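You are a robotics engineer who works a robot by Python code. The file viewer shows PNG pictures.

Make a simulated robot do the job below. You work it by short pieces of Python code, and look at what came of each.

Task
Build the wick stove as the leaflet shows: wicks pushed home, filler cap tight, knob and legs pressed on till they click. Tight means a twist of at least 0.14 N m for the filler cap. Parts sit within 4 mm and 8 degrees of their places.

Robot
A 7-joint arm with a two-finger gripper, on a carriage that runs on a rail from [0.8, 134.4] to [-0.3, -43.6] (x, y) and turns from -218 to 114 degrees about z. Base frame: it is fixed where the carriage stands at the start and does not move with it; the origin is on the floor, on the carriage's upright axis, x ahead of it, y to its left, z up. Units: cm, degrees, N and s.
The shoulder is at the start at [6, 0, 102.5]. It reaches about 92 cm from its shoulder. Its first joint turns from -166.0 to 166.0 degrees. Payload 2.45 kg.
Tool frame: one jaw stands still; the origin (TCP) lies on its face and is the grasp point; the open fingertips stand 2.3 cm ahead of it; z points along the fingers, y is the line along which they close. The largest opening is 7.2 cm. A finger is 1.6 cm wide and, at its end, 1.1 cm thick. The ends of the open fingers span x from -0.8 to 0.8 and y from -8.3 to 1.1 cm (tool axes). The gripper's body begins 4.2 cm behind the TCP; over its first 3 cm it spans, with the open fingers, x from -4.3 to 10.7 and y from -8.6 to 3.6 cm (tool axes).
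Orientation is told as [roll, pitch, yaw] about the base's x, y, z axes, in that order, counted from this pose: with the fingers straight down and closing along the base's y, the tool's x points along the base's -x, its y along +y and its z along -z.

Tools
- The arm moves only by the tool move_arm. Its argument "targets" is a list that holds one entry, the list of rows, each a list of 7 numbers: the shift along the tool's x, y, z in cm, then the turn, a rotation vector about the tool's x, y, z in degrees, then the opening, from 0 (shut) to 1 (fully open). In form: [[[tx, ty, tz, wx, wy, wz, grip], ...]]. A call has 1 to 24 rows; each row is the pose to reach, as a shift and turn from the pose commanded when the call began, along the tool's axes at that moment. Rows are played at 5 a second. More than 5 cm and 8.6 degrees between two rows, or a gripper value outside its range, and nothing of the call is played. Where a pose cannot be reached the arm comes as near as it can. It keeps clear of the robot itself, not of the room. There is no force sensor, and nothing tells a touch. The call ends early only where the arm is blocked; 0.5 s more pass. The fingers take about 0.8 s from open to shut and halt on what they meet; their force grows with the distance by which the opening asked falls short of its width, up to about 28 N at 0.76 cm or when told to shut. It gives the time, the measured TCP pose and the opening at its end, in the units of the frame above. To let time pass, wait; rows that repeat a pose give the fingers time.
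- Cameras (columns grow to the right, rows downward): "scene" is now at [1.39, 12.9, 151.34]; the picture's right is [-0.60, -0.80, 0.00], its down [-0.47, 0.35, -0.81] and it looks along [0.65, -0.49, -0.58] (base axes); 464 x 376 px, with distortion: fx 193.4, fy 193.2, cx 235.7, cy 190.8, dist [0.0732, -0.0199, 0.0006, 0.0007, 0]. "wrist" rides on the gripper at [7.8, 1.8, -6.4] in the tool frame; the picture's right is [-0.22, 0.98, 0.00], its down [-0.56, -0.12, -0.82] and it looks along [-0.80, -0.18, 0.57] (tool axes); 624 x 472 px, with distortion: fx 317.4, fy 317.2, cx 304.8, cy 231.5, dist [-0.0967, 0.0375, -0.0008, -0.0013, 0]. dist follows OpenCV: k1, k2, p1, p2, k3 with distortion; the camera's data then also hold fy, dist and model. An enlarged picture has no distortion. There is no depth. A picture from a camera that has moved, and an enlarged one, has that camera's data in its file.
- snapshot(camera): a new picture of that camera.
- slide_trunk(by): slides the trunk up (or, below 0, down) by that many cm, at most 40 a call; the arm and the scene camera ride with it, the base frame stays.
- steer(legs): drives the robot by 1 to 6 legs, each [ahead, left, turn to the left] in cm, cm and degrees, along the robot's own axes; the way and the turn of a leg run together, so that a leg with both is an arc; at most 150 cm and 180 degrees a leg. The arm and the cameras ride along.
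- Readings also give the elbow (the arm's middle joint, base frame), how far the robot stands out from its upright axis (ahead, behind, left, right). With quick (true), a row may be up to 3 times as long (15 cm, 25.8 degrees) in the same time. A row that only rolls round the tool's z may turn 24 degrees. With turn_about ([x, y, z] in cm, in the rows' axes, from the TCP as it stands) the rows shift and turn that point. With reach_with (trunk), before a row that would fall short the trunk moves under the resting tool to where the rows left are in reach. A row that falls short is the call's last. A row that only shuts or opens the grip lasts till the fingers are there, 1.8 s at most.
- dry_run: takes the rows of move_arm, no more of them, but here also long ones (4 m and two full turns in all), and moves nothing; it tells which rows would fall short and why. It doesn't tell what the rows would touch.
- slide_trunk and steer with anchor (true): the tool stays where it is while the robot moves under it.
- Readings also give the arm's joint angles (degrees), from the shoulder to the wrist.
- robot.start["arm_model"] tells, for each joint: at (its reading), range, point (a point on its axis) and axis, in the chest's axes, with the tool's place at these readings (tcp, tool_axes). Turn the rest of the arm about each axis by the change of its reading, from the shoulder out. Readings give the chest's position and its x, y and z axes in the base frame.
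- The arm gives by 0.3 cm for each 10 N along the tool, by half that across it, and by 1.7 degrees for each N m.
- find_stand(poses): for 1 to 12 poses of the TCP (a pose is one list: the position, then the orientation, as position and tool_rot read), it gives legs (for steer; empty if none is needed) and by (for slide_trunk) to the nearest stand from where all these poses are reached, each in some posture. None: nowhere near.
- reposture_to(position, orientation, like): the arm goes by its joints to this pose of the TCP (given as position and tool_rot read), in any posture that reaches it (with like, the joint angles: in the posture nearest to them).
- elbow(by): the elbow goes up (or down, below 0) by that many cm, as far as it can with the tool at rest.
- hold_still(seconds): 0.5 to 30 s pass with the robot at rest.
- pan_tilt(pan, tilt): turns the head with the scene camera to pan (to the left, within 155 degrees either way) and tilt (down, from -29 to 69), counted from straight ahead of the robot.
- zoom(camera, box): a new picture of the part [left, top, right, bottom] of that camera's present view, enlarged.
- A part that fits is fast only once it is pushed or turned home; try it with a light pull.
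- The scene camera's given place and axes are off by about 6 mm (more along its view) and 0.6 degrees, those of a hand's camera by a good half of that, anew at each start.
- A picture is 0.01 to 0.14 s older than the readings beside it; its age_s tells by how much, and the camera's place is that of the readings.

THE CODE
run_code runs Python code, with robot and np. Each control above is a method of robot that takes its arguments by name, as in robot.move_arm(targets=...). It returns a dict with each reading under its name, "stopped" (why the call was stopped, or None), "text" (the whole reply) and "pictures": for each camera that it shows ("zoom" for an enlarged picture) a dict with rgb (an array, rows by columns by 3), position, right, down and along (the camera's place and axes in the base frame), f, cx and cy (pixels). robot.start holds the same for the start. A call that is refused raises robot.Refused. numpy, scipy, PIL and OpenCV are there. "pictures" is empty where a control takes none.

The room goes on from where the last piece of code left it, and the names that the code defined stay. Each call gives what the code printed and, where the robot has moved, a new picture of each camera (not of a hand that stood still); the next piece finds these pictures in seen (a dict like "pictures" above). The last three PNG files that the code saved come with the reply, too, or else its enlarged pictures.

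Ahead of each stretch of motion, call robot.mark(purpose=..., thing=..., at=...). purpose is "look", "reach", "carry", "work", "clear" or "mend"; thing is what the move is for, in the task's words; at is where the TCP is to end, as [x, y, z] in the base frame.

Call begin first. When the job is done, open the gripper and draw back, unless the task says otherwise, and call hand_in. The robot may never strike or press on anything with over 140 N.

Request:
begin()

```text
The code runs in /workdir/runs/start0.
time_s: 0.0
position: [15.12, -40.08, 107.72]
tool_rot: [0.1, 0.0, 0.0]
gripper_width: 7.19
joint angles: [103.8, 14.0, 31.7, 112.8, -26.6, 65.1, -85.6]
elbow: [4.91, -13.17, 140.92]
trunk travel left (down, up): [-50.8, 8.2]
robot x, y, heading: [-0.31, 0.17, 0.1]
stands out: [21.8, 22.8, 155.5, 64.6]
chest position: [-0.05, -0.02, 102.54]
chest axes: [[1.0, 0.0, 0.0], [0.0, 1.0, 0.0], [0.0, 0.0, 1.0]]
head pan, tilt: [-36.9, 35.6]
at 0 s; pictures: scene, wrist
```

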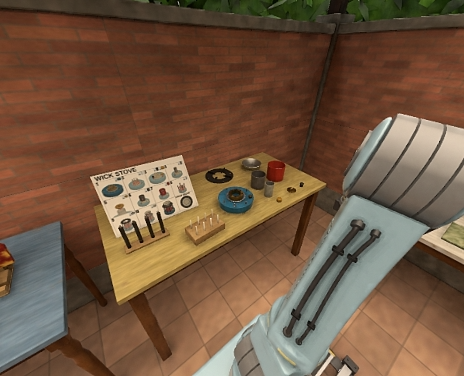

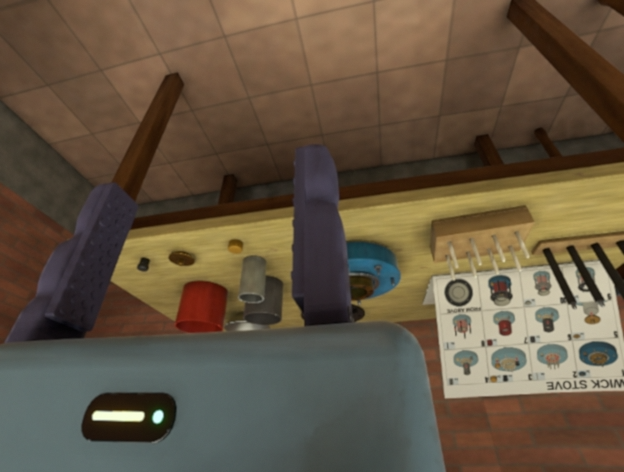

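```python
print(robot.start.keys())
print(robot.start['arm_model'])
print(robot.start['text'])
from PIL import Image
def save(p,name):
    Image.fromarray(p['rgb']).save(name)
r=robot.zoom(camera='scene',box=[85,150,205,250]); p=r['pictures']['zoom']; print(p['rgb'].shape, {k:v for k,v in p.items() if k!='rgb'}); save(p,'a.png')
r=robot.zoom(camera='scene',box=[195,140,315,230]); p=r['pictures']['zoom']; save(p,'b.png')
r=robot.zoom(camera='wrist',box=[420,250,624,410]); p=r['pictures']['zoom']; Image.fromarray(p['rgb'][::-1,::-1]).save('c.png')
```

```text
dict_keys(['stopped', 'text', 'time_s', 'position', 'tool_rot', 'gripper_width', 'joint angles', 'elbow', 'trunk travel left (down, up)', 'robot x, y, heading', 'stands out', 'chest position', 'chest axes', 'head pan, tilt', 'pictures', 'arm_model'])
{'at': [103.81, 13.97, 31.66, 112.8, -26.55, 65.1, -85.58], 'range': [[-164.0, 164.0], [-84.0, 118.0], [-147.0, 147.0], [2.0, 147.0], [-164.0, 164.0], [-164.0, 164.0], [-172.0, 172.0]], 'point': [[6.0, 0.0, -16.84], [6.0, 0.0, 0.0], [5.3, -2.85, 11.82], [4.86, -13.07, 38.6], [8.34, -23.2, 35.85], [15.18, -40.04, 23.39], [15.18, -40.04, 16.39]], 'axis': [[0.0, 0.0, -1.0], [0.9711, -0.2386, 0.0], [-0.0576, -0.2345, 0.9704], [0.9481, 0.2915, 0.1267], [0.3105, -0.7641, -0.5655], [0.8634, 0.0664, -0.5001], [0.0001, -0.0005, -1.0]], 'slides': [False, False, False, False, False, False, False], 'tcp': [15.18, -40.04, 5.23], 'tool_axes': [[-1.0, 0.0001, -0.0001], [0.0001, 1.0, -0.0005], [0.0001, -0.0005, -1.0]]}
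time_s: 0.0
position: [15.12, -40.08, 107.72]
tool_rot: [0.1, 0.0, 0.0]
gripper_width: 7.19
joint angles: [103.8, 14.0, 31.7, 112.8, -26.6, 65.1, -85.6]
elbow: [4.91, -13.17, 140.92]
trunk travel left (down, up): [-50.8, 8.2]
robot x, y, heading: [-0.31, 0.17, 0.1]
stands out: [21.8, 22.8, 155.5, 64.6]
chest position: [-0.05, -0.02, 102.54]
chest axes: [[1.0, 0.0, 0.0], [0.0, 1.0, 0.0], [0.0, 0.0, 1.0]]
head pan, tilt: [-36.9, 35.6]
(380, 464, 3) {'position': array([  1.39,  12.9 , 151.34]), 'right': array([-0.6005, -0.7996,  0.    ]), 'down': array([-0.465 ,  0.3492, -0.8135]), 'along': array([ 0.6505, -0.4886, -0.5815]), 'f': 739.8, 'cx': 568.9, 'cy': 155.3, 'age_s': 0.049}
at 0 s; pictures: a.png, b.png, c.png
```

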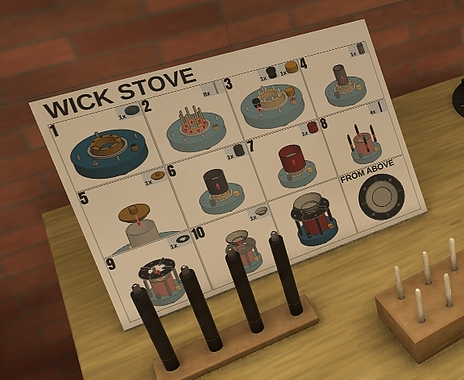

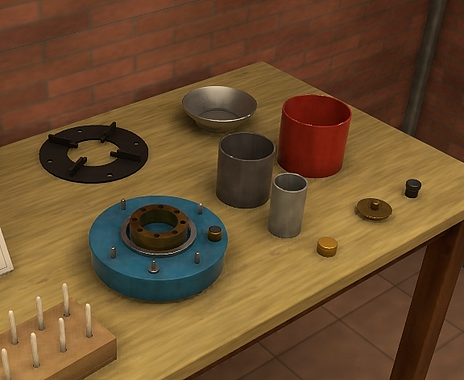

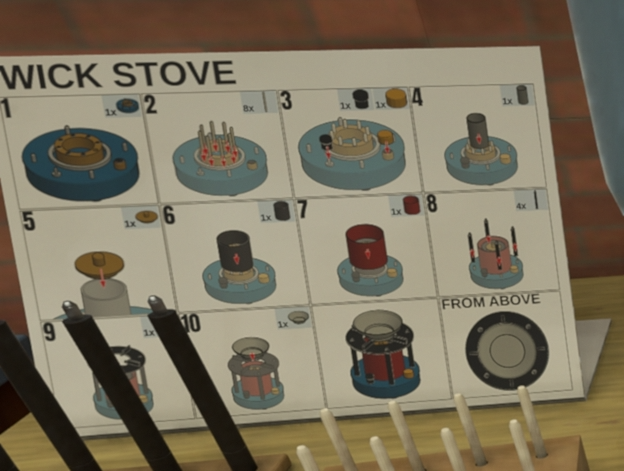

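```python
def zs(cam,box,name=None,flip=False,up=2):
    r=robot.zoom(camera=cam,box=box); p=r['pictures']['zoom']
    im=p['rgb'][::-1,::-1] if flip else p['rgb']
    if name:
        I=Image.fromarray(im); I=I.resize((I.width*up,I.height*up),Image.LANCZOS); I.save(name)
    return p
zs('wrist',[525,335,624,405],'a.png',True)
zs('wrist',[440,335,544,405],'b.png',True)
zs('wrist',[435,270,539,345],'c.png',True)
```

```text
at 0 s; pictures: a.png, b.png, c.png
```

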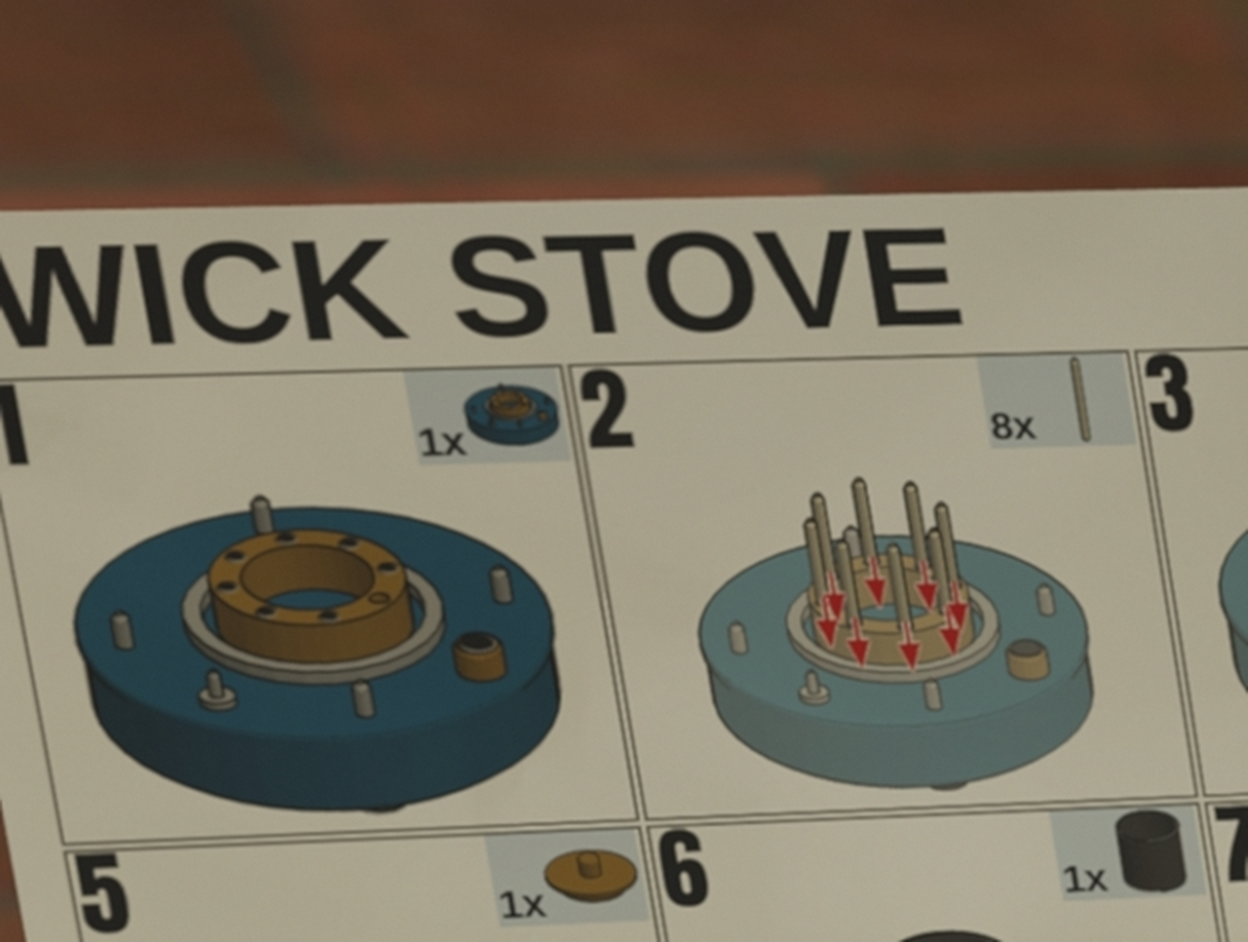

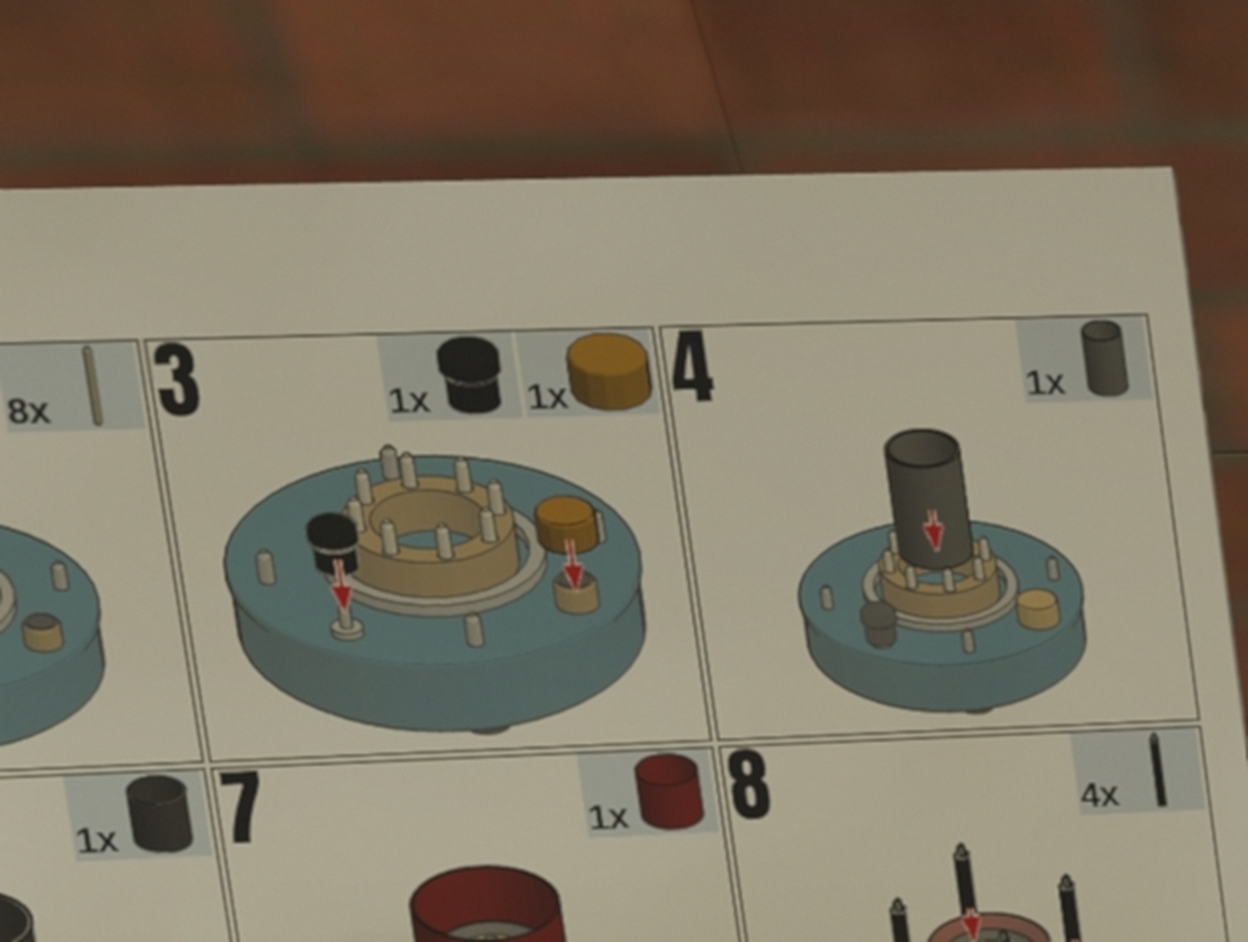

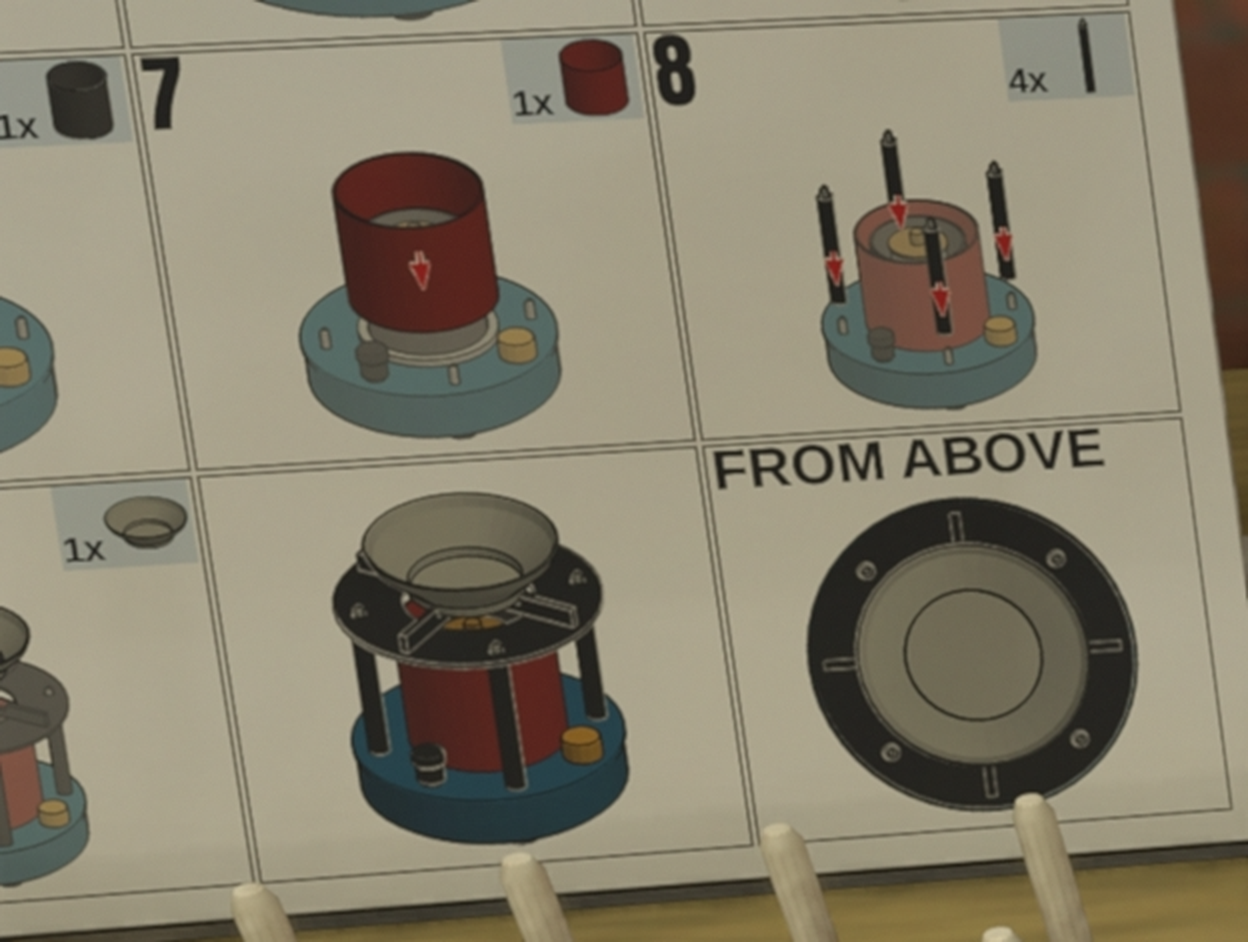

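```python
zs('wrist',[520,270,624,345],'a.png',True)
zs('scene',[95,170,172,232],'b.png')
zs('scene',[130,152,207,215],'c.png')
```

```text
at 0 s; pictures: a.png, b.png, c.png
```

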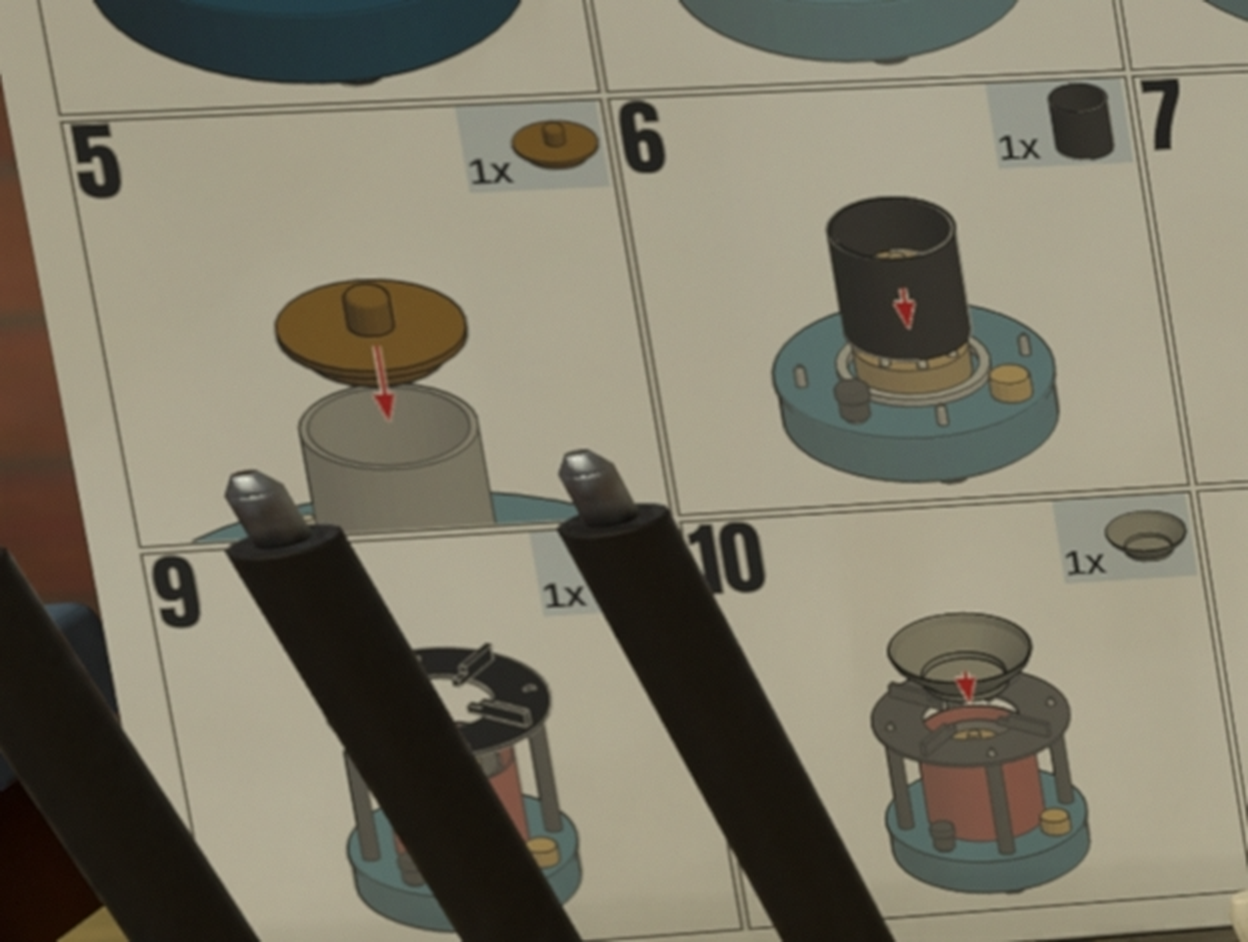

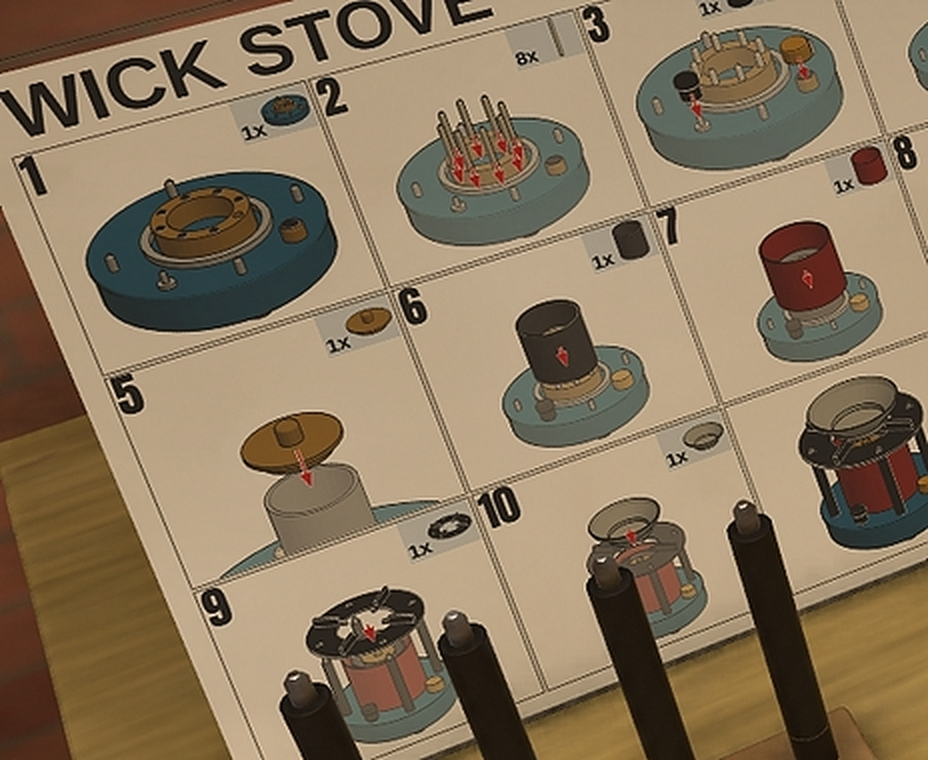

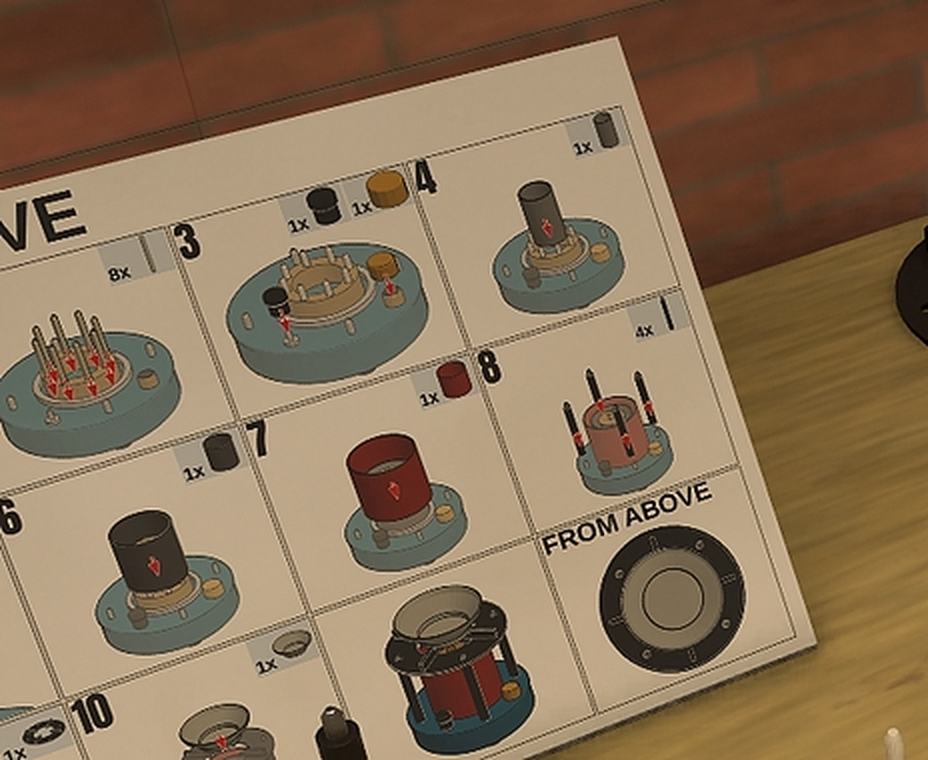

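```python
Z={}
Z['s_tank']=zs('scene',[205,175,282,237],'a.png')
Z['s_parts']=zs('scene',[240,150,317,212],'b.png')
Z['s_wicks']=zs('scene',[170,200,247,262],'c.png')
for k in Z: print(k,{a:b for a,b in Z[k].items() if a!='rgb'},Z[k]['rgb'].shape)
```

```text
s_tank {'position': array([  1.39,  12.9 , 151.34]), 'right': array([-0.6005, -0.7996,  0.    ]), 'down': array([-0.465 ,  0.3492, -0.8135]), 'along': array([ 0.6505, -0.4886, -0.5815]), 'f': 1170.2, 'cx': 185.3, 'cy': 98.5, 'age_s': 0.049} (380, 464, 3)
s_parts {'position': array([  1.39,  12.9 , 151.34]), 'right': array([-0.6005, -0.7996,  0.    ]), 'down': array([-0.465 ,  0.3492, -0.8135]), 'along': array([ 0.6505, -0.4886, -0.5815]), 'f': 1181.0, 'cx': -26.1, 'cy': 249.7, 'age_s': 0.049} (380, 464, 3)
s_wicks {'position': array([  1.39,  12.9 , 151.34]), 'right': array([-0.6005, -0.7996,  0.    ]), 'down': array([-0.465 ,  0.3492, -0.8135]), 'along': array([ 0.6505, -0.4886, -0.5815]), 'f': 1172.6, 'cx': 395.3, 'cy': -51.7, 'age_s': 0.049} (380, 464, 3)
at 0 s; pictures: a.png, b.png, c.png
```

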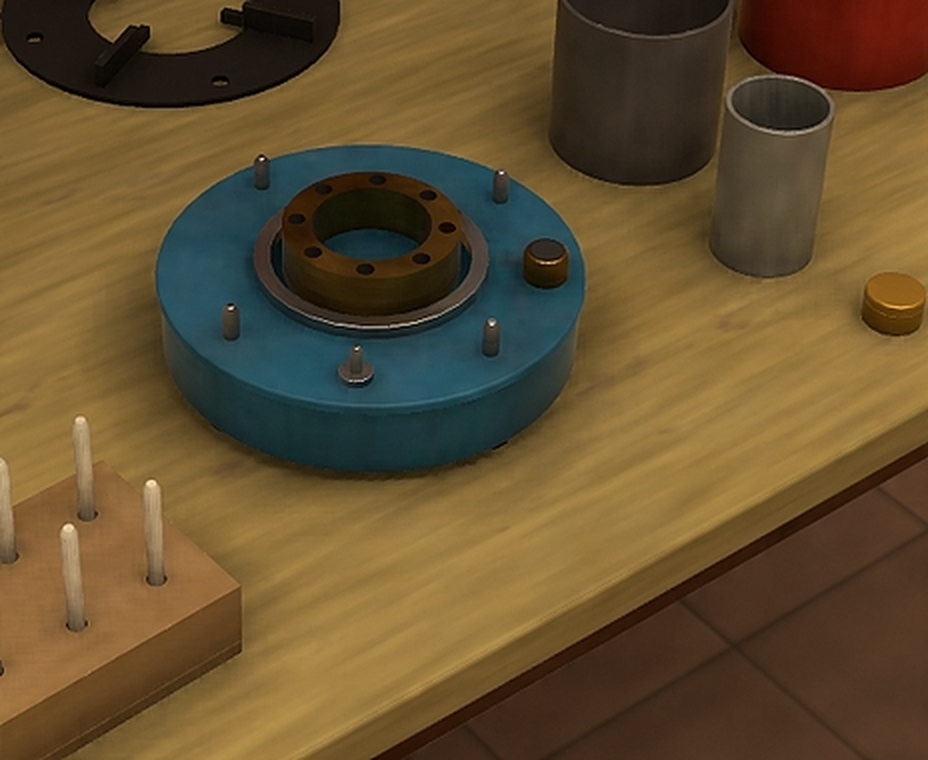

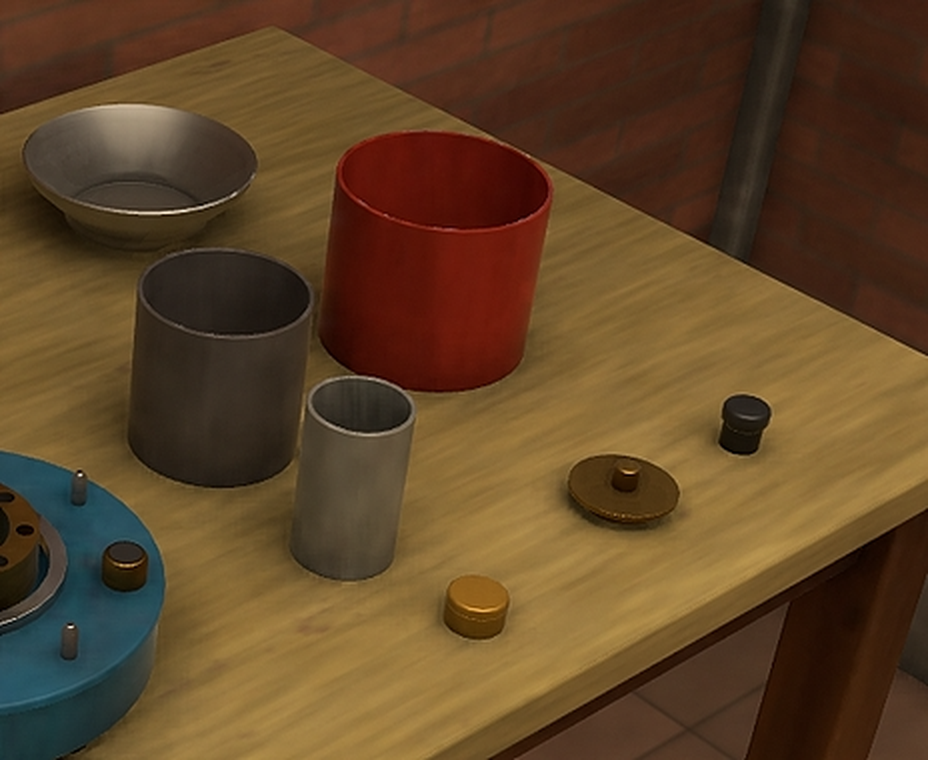

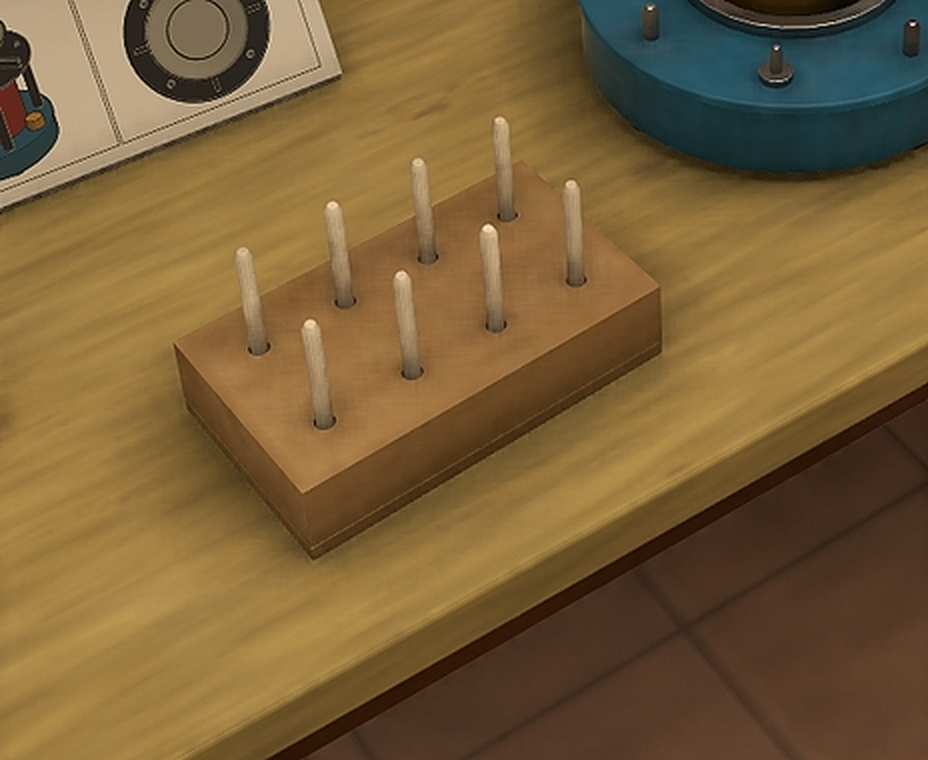

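```python
Z['w_tank']=zs('wrist',[320,230,424,308],'a.png')
Z['w_parts']=zs('wrist',[120,225,290,345],'b.png')
Z['w_wicks']=zs('wrist',[430,200,534,278],'c.png')
for k in Z: print(k,{a:b for a,b in Z[k].items() if a!='rgb'},Z[k]['rgb'].shape)
```

```text
s_tank {'position': array([  1.39,  12.9 , 151.34]), 'right': array([-0.6005, -0.7996,  0.    ]), 'down': array([-0.465 ,  0.3492, -0.8135]), 'along': array([ 0.6505, -0.4886, -0.5815]), 'f': 1170.2, 'cx': 185.3, 'cy': 98.5, 'age_s': 0.049} (380, 464, 3)
s_parts {'position': array([  1.39,  12.9 , 151.34]), 'right': array([-0.6005, -0.7996,  0.    ]), 'down': array([-0.465 ,  0.3492, -0.8135]), 'along': array([ 0.6505, -0.4886, -0.5815]), 'f': 1181.0, 'cx': -26.1, 'cy': 249.7, 'age_s': 0.049} (380, 464, 3)
s_wicks {'position': array([  1.39,  12.9 , 151.34]), 'right': array([-0.6005, -0.7996,  0.    ]), 'down': array([-0.465 ,  0.3492, -0.8135]), 'along': array([ 0.6505, -0.4886, -0.5815]), 'f': 1172.6, 'cx': 395.3, 'cy': -51.7, 'age_s': 0.049} (380, 464, 3)
w_tank {'position': array([  7.38, -38.23, 114.03]), 'right': array([ 0.218 ,  0.9759, -0.0019]), 'down': array([ 0.5605, -0.1236,  0.8189]), 'along': array([ 0.799 , -0.1796, -0.574 ]), 'f': 1860.8, 'cx': -89.4, 'cy': 10.7, 'age_s': 0.022} (471, 624, 3)
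w_parts {'position': array([  7.38, -38.23, 114.03]), 'right': array([ 0.218 ,  0.9759, -0.0019]), 'down': array([ 0.5605, -0.1236,  0.8189]), 'along': array([ 0.799 , -0.1796, -0.574 ]), 'f': 1118.2, 'cx': 676.0, 'cy': 38.9, 'age_s': 0.022} (471, 624, 3)
w_wicks {'position': array([  7.38, -38.23, 114.03]), 'right': array([ 0.218 ,  0.9759, -0.0019]), 'down': array([ 0.5605, -0.1236,  0.8189]), 'along': array([ 0.799 , -0.1796, -0.574 ]), 'f': 1745.3, 'cx': -699.6, 'cy': 191.2, 'age_s': 0.022} (471, 624, 3)
at 0 s; pictures: a.png, b.png, c.png
```

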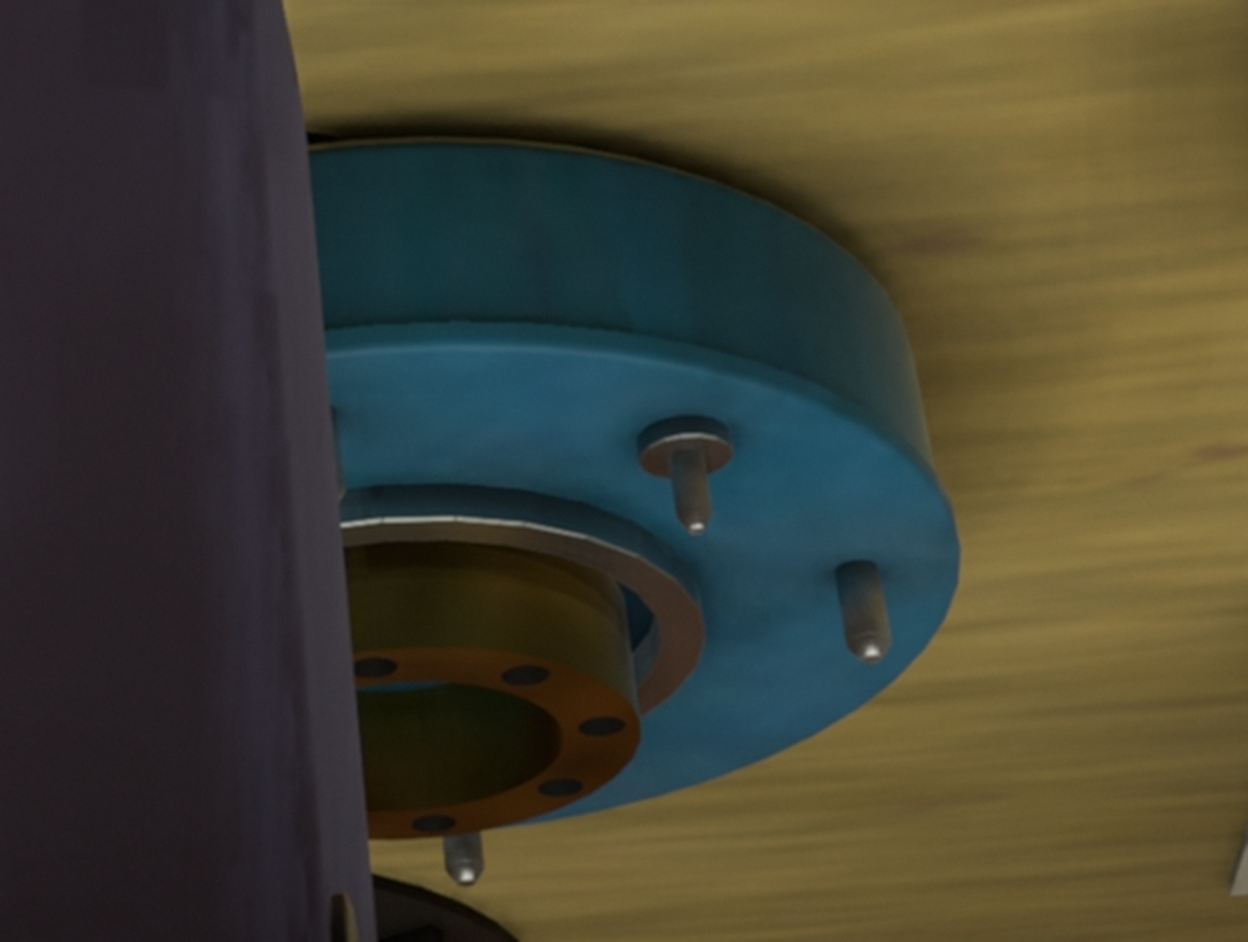

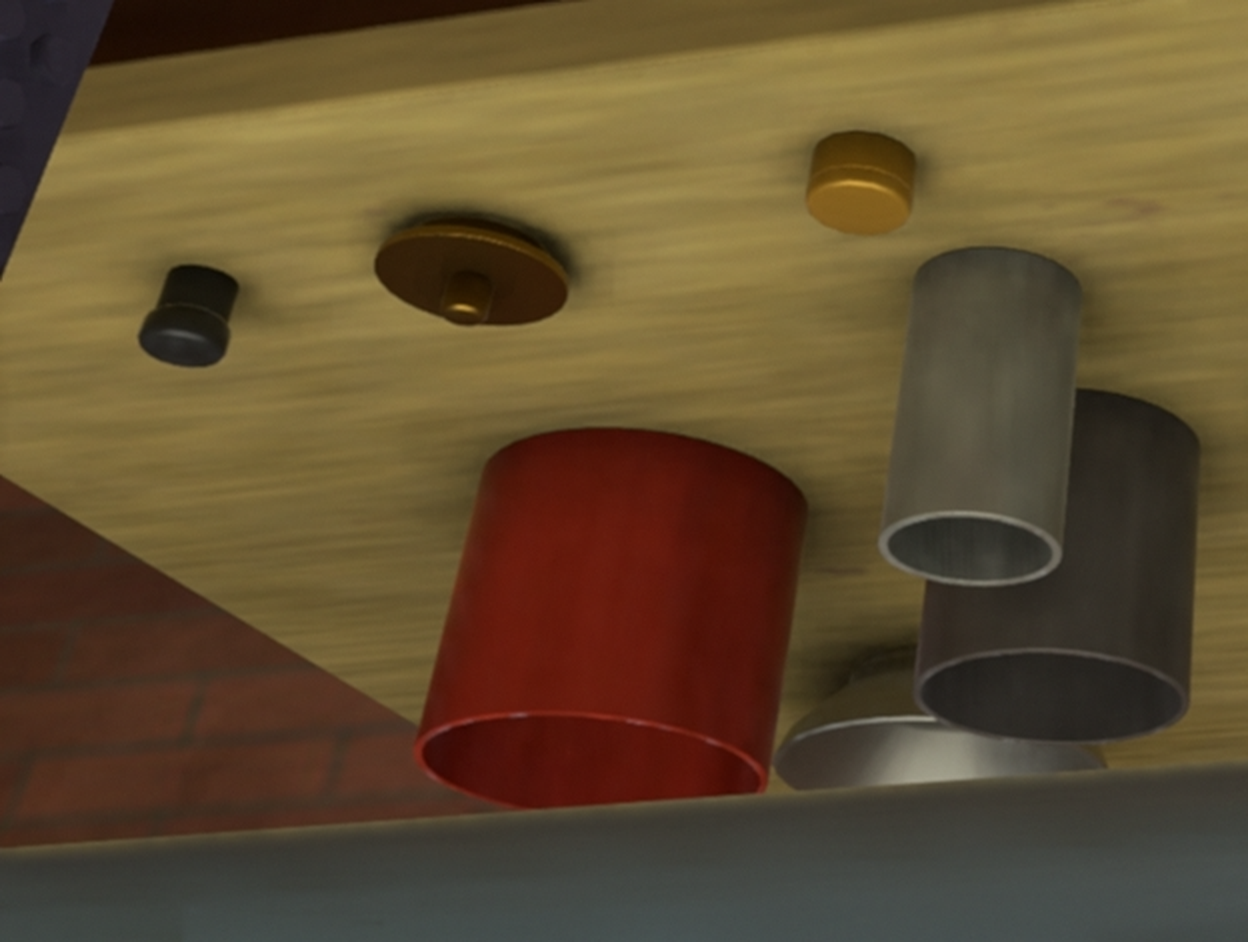

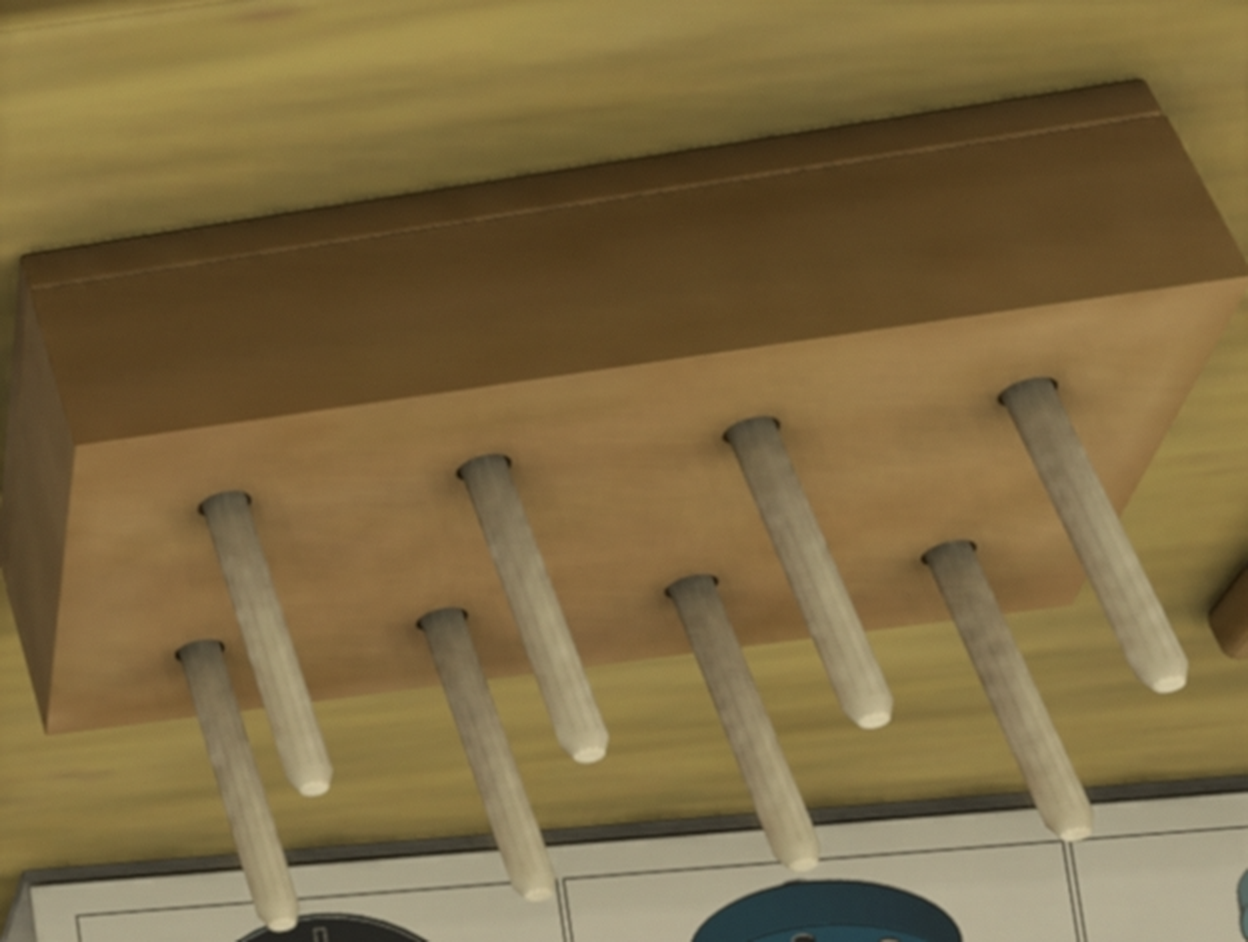

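```python
def ray(p,u,v,up=2):
    u=(u+0.5)/up-0.5; v=(v+0.5)/up-0.5
    d=np.array(p['along'])+np.array(p['right'])*(u-p['cx'])/p['f']+np.array(p['down'])*(v-p['cy'])/p['f']
    return np.array(p['position'],float),d/np.linalg.norm(d)
def tri(*rays):
    A=np.zeros((3,3));b=np.zeros(3)
    for o,d in rays:
        M=np.eye(3)-np.outer(d,d);A+=M;b+=M@o
    x=np.linalg.solve(A,b)
    res=[np.linalg.norm((np.eye(3)-np.outer(d,d))@(x-o)) for o,d in rays]
    return x,max(res)
def onz(r,z):
    o,d=r; return o+d*(z-o[2])/d[2]
def proj(p,X,up=2):
    X=np.array(X,float)-np.array(p['position']); z=X@np.array(p['along'])
    u=p['cx']+p['f']*(X@np.array(p['right']))/z; v=p['cy']+p['f']*(X@np.array(p['down']))/z
    return np.stack([(u+0.5)*up-0.5,(v+0.5)*up-0.5],-1)
np.set_printoptions(precision=2,suppress=True,linewidth=160)
sw=Z['s_wicks'];ww=Z['w_wicks']
tips=[((571,184),(314,788)),((487,228),(589,754)),((401,274),(874,719)),((310,323),(1169,684)),((500,120),(282,924)),((418,161),(537,894)),((332,205),(802,864)),((242,251),(1074,833))]
bases=[((576,281),(225,505)),((496,325),(484,468)),((412,373),(752,431)),((324,423),(1028,392)),((507,215),(200,652)),((428,258),(442,620)),((345,301),(692,587)),((258,349),(949,553))]
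for a,b in tips+bases: print(*tri(ray(sw,*a),ray(ww,*b)))
print('block'); 
for a,b in [((659,284),(76,446)),((661,350),(22,256)),((313,558),(1143,79)),((522,161),(48,733))]: print(*tri(ray(sw,*a),ray(ww,*b)))
st=Z['s_tank'];wt=Z['w_tank']
print('tank')
for a,b in [((357,347),(696,527)),((231,306),(871,654)),((262,157),(466,878)),((365,269),(526,676)),((312,252),(602,726)),((296,219),(560,788)),((323,189),(433,824)),((421,259),(375,667)),((231,335),(857,572))]: print(*tri(ray(st,*a),ray(wt,*b)))
sp=Z['s_parts'];wp=Z['w_parts']
print('parts')
for a,b in [((477,595),(859,208)),((627,468),(465,311)),((746,407),(184,344)),((361,405),(971,548)),((225,292),(1052,696)),((444,181),(592,765))]: print(*tri(ray(sp,*a),ray(wp,*b)))
```

```text
[ 62.76 -22.08  86.82] 0.1691658627412962
[ 62.5  -18.01  86.87] 0.21344164604447616
[ 62.14 -13.98  86.96] 0.26024084803739367
[61.82 -9.93 87.04] 0.28187274729949574
[ 67.8  -21.8   86.88] 0.1696156693250639
[ 67.52 -17.75  86.92] 0.21681869177552382
[ 67.2  -13.68  86.97] 0.23883902401372828
[66.91 -9.64 87.01] 0.25722657442556546
[ 62.88 -22.06  81.28] 0.18987352327513135
[ 62.56 -18.    81.36] 0.2515209997321858
[ 62.23 -13.93  81.44] 0.264988766725291
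[61.93 -9.87 81.49] 0.2864655412733348
[ 67.94 -21.78  81.34] 0.20871726696643295
[ 67.61 -17.71  81.4 ] 0.22810006118731754
[ 67.32 -13.65  81.48] 0.2870148499613475
[67.01 -9.58 81.5 ] 0.2828089101144526
block
[ 60.68 -24.74  81.16] 0.2444183990304055
[ 60.73 -24.73  77.15] 0.28142469416313715
[59.36 -7.56 77.51] 0.4100986397181599
[ 70.58 -24.14  81.3 ] 0.194762539752974
tank
[ 67.76 -36.13  83.91] 0.08463408307111878
[ 73.54 -33.14  84.  ] 0.12640125160538854
[ 82.83 -41.33  83.95] 0.08056380078477293
[ 71.49 -39.38  84.67] 0.03377636556427297
[ 74.03 -38.14  84.67] 0.0536489662007491
[ 76.64 -39.07  84.71] 0.03137902443071315
[ 77.94 -41.63  84.67] 0.019291022896858794
[ 70.62 -42.05  84.6 ] 0.01313790694108386
[ 73.61 -33.12  82.27] 0.1076583296880113
parts
[ 61.23 -65.78  77.66] 0.21070450604967594
[ 63.87 -80.55  78.  ] 0.3099729240479449
[ 63.8  -90.83  78.02] 0.3930161472474996
[ 69.06 -64.22  85.7 ] 0.1901851563803718
[ 80.76 -65.52  86.31] 0.1549743460797051
[ 81.66 -83.51  87.11] 0.3386057624823084
at 0 s; pictures: none, as the robot has not moved
```

```python
Z['s_far']=zs('scene',[195,145,272,207],'a.png')
Z['s_legs']=zs('scene',[108,200,185,262],'b.png')
Z['w_legs']=zs('wrist',[510,215,624,315],'c.png')
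```

```text
at 0 s; pictures: a.png, b.png, c.png
```

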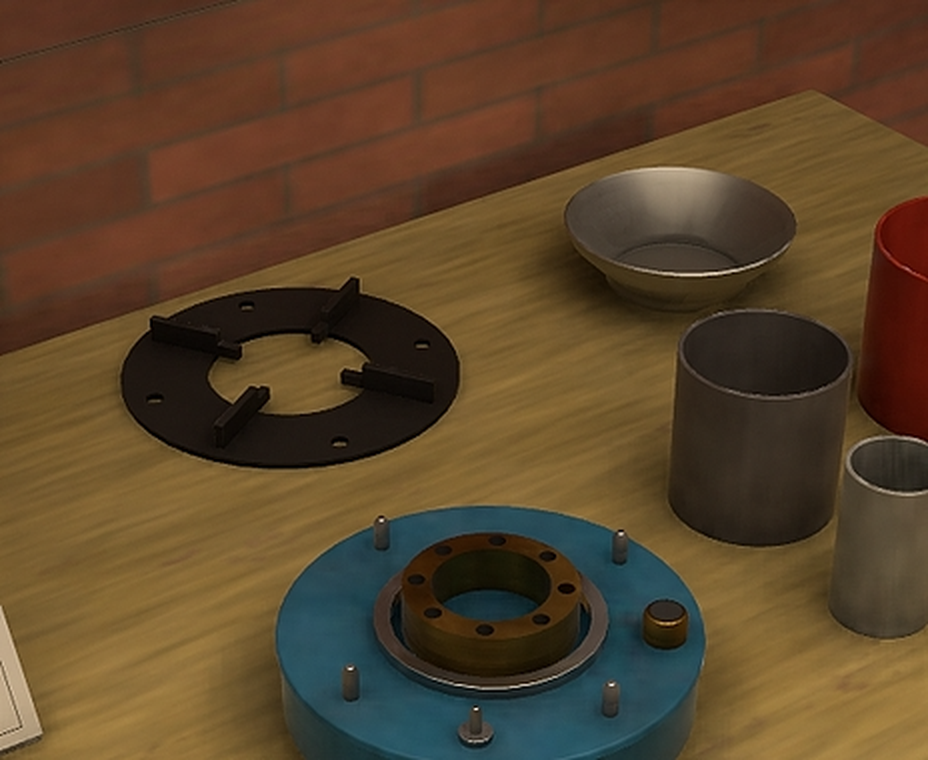

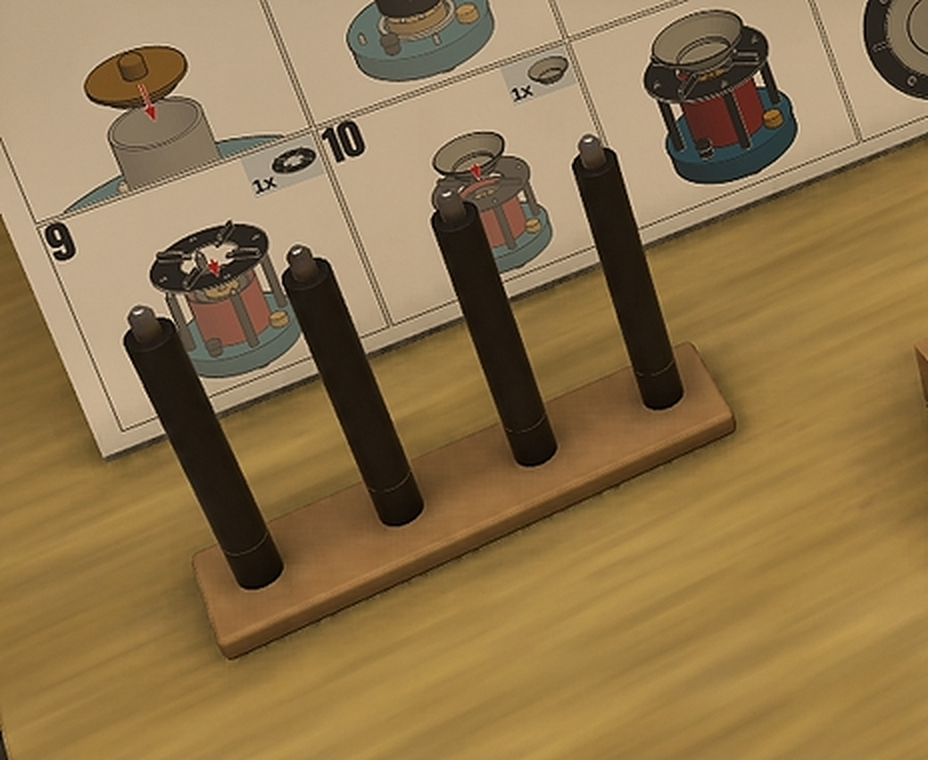

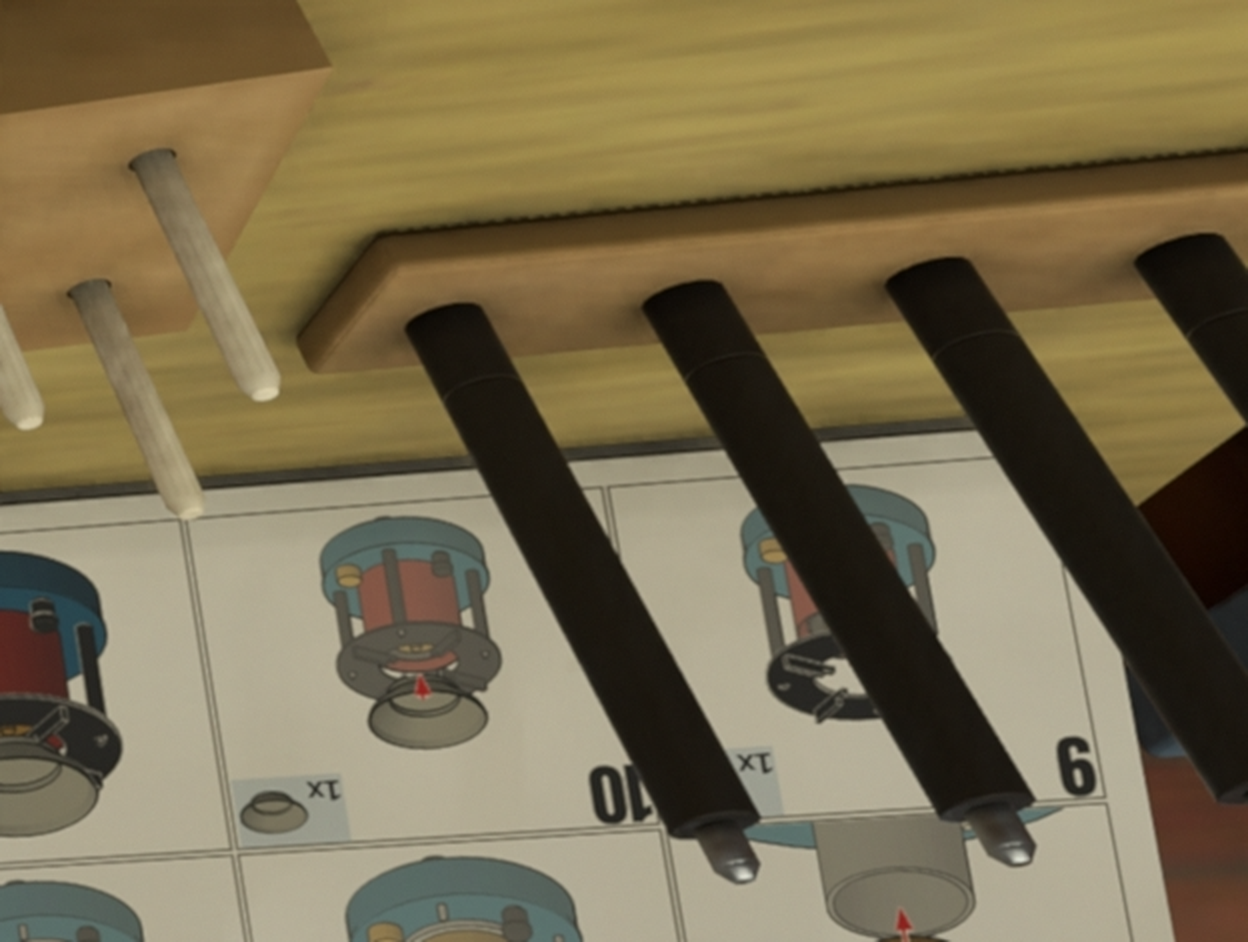

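```python
sf=Z['s_far'];sl=Z['s_legs'];wl=Z['w_legs']
for n,uv,z in [('h1',(155,398),77.2),('h2',(339,441),77.2),('h3',(422,344),77.2),('h4',(247,305),77.2),('ribnear_out',(219,430),78.8),('ribnear_in',(255,390),78.8),('rib2out',(433,382),78.8),('rib2in',(365,366),78.8),('bowl near',(680,275),81),('bowl far',(680,168),81),('bowlL',(566,222),81),('bowlR',(796,228),81),('corner',(812,90),76.5),('neck',(665,611),84)]:
    print(n,onz(ray(sf,*uv),z))
for a,b in [((590,141),(741,873)),((450,194),(1015,857)),((735,425),(381,234))]: print(*tri(ray(sl,*a),ray(wl,*b)))
for uv in [(299,251),(142,312)]: print(onz(ray(sl,*uv),93.3))
print('leaflet',onz(ray(sl,105,458),77.5),onz(ray(sw,341,75),77.2))
from scipy.spatial.transform import Rotation as Rot
AM=robot.start['arm_model']
Q0=np.array(AM['at']);PT=np.array(AM['point']);AX=np.array(AM['axis']);AX/=np.linalg.norm(AX,axis=1)[:,None];RG=np.array(AM['range'])
TC0=np.array(AM['tcp']);TR0=np.array(AM['tool_axes']).T
def rotm(a,t):
    K=np.array([[0,-a[2],a[1]],[a[2],0,-a[0]],[-a[1],a[0],0]]);return np.eye(3)+np.sin(t)*K+(1-np.cos(t))*K@K
def fk(q,full=False):
    R=np.eye(3);t=np.zeros(3);ps=[];ax=[]
    for i in range(7):
        ps.append(R@PT[i]+t);ax.append(R@AX[i])
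        Ri=rotm(AX[i],np.radians(q[i]-Q0[i]));t=R@(PT[i]-Ri@PT[i])+t;R=R@Ri
    if full: return R@TC0+t,R@TR0,np.array(ps),np.array(ax)
    return R@TC0+t,R@TR0
print(fk(np.zeros(7),True))
print(fk([0,45,0,90,0,45,0],True))
```

```text
h1 [109.79 -43.21  77.2 ]
h2 [ 99.14 -49.41  77.2 ]
h3 [105.35 -59.83  77.2 ]
h4 [116.13 -53.71  77.2 ]
ribnear_out [102.17 -43.17  78.8 ]
ribnear_in [104.68 -47.2   78.8 ]
rib2out [ 99.07 -56.18  78.8 ]
rib2in [103.04 -53.99  78.8 ]
bowl near [ 97.27 -73.88  81.  ]
bowl far [108.64 -83.66  81.  ]
bowlL [107.11 -72.62  81.  ]
bowlR [ 97.55 -83.96  81.  ]
corner [ 119.61 -106.65   76.5 ]
neck [ 68.22 -47.78  84.  ]
[74.94  1.36 92.7 ] 0.2985016872248072
[74.97  6.33 92.78] 0.33437040996951434
[72.96 -0.34 77.82] 0.5223915032116527
[74.98 11.23 93.3 ]
[75.08 16.18 93.3 ]
leaflet [87.33 20.02 77.5 ] [ 85.59 -22.68  77.2 ]
(array([ 6.01, -0.  , 91.16]), array([[ 1., -0., -0.],
       [ 0.,  1.,  0.],
       [ 0., -0.,  1.]]), array([[  6.  ,   0.  , -16.84],
       [  6.  ,   0.  ,   0.  ],
       [  5.99,   0.  ,  12.18],
       [  9.83,  -0.  ,  40.59],
       [  6.01,  -0.  ,  50.96],
       [  6.01,  -0.01,  73.  ],
       [  6.01,  -0.01,  80.  ]]), array([[ 0.  ,  0.  , -1.  ],
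       [-0.  ,  1.  ,  0.  ],
       [ 0.  ,  0.  ,  1.  ],
       [-0.  ,  1.  , -0.  ],
       [-0.  ,  0.  ,  1.  ],
       [-0.  ,  0.87,  0.5 ],
       [-0.  ,  0.  ,  1.  ]]))
(array([ 65.19,   2.31, -12.11]), array([[-0.93,  0.34,  0.12],
       [ 0.35,  0.93,  0.13],
       [-0.07,  0.16, -0.98]]), array([[  6.  ,   0.  , -16.84],
       [  6.  ,   0.  ,   0.  ],
       [ 14.61,   0.  ,   8.62],
       [ 37.41,   0.  ,  25.99],
       [ 47.45,  -0.  ,  21.36],
       [ 63.03,  -0.  ,   5.78],
       [ 63.86,   0.89,  -1.12]]), array([[ 0.  ,  0.  , -1.  ],
       [-0.  ,  1.  ,  0.  ],
       [ 0.71,  0.  ,  0.71],
       [-0.  ,  1.  , -0.  ],
       [ 0.71,  0.  , -0.71],
       [ 0.35,  0.87, -0.35],
       [ 0.12,  0.13, -0.98]]))
at 0 s; pictures: none, as the robot has not moved
```

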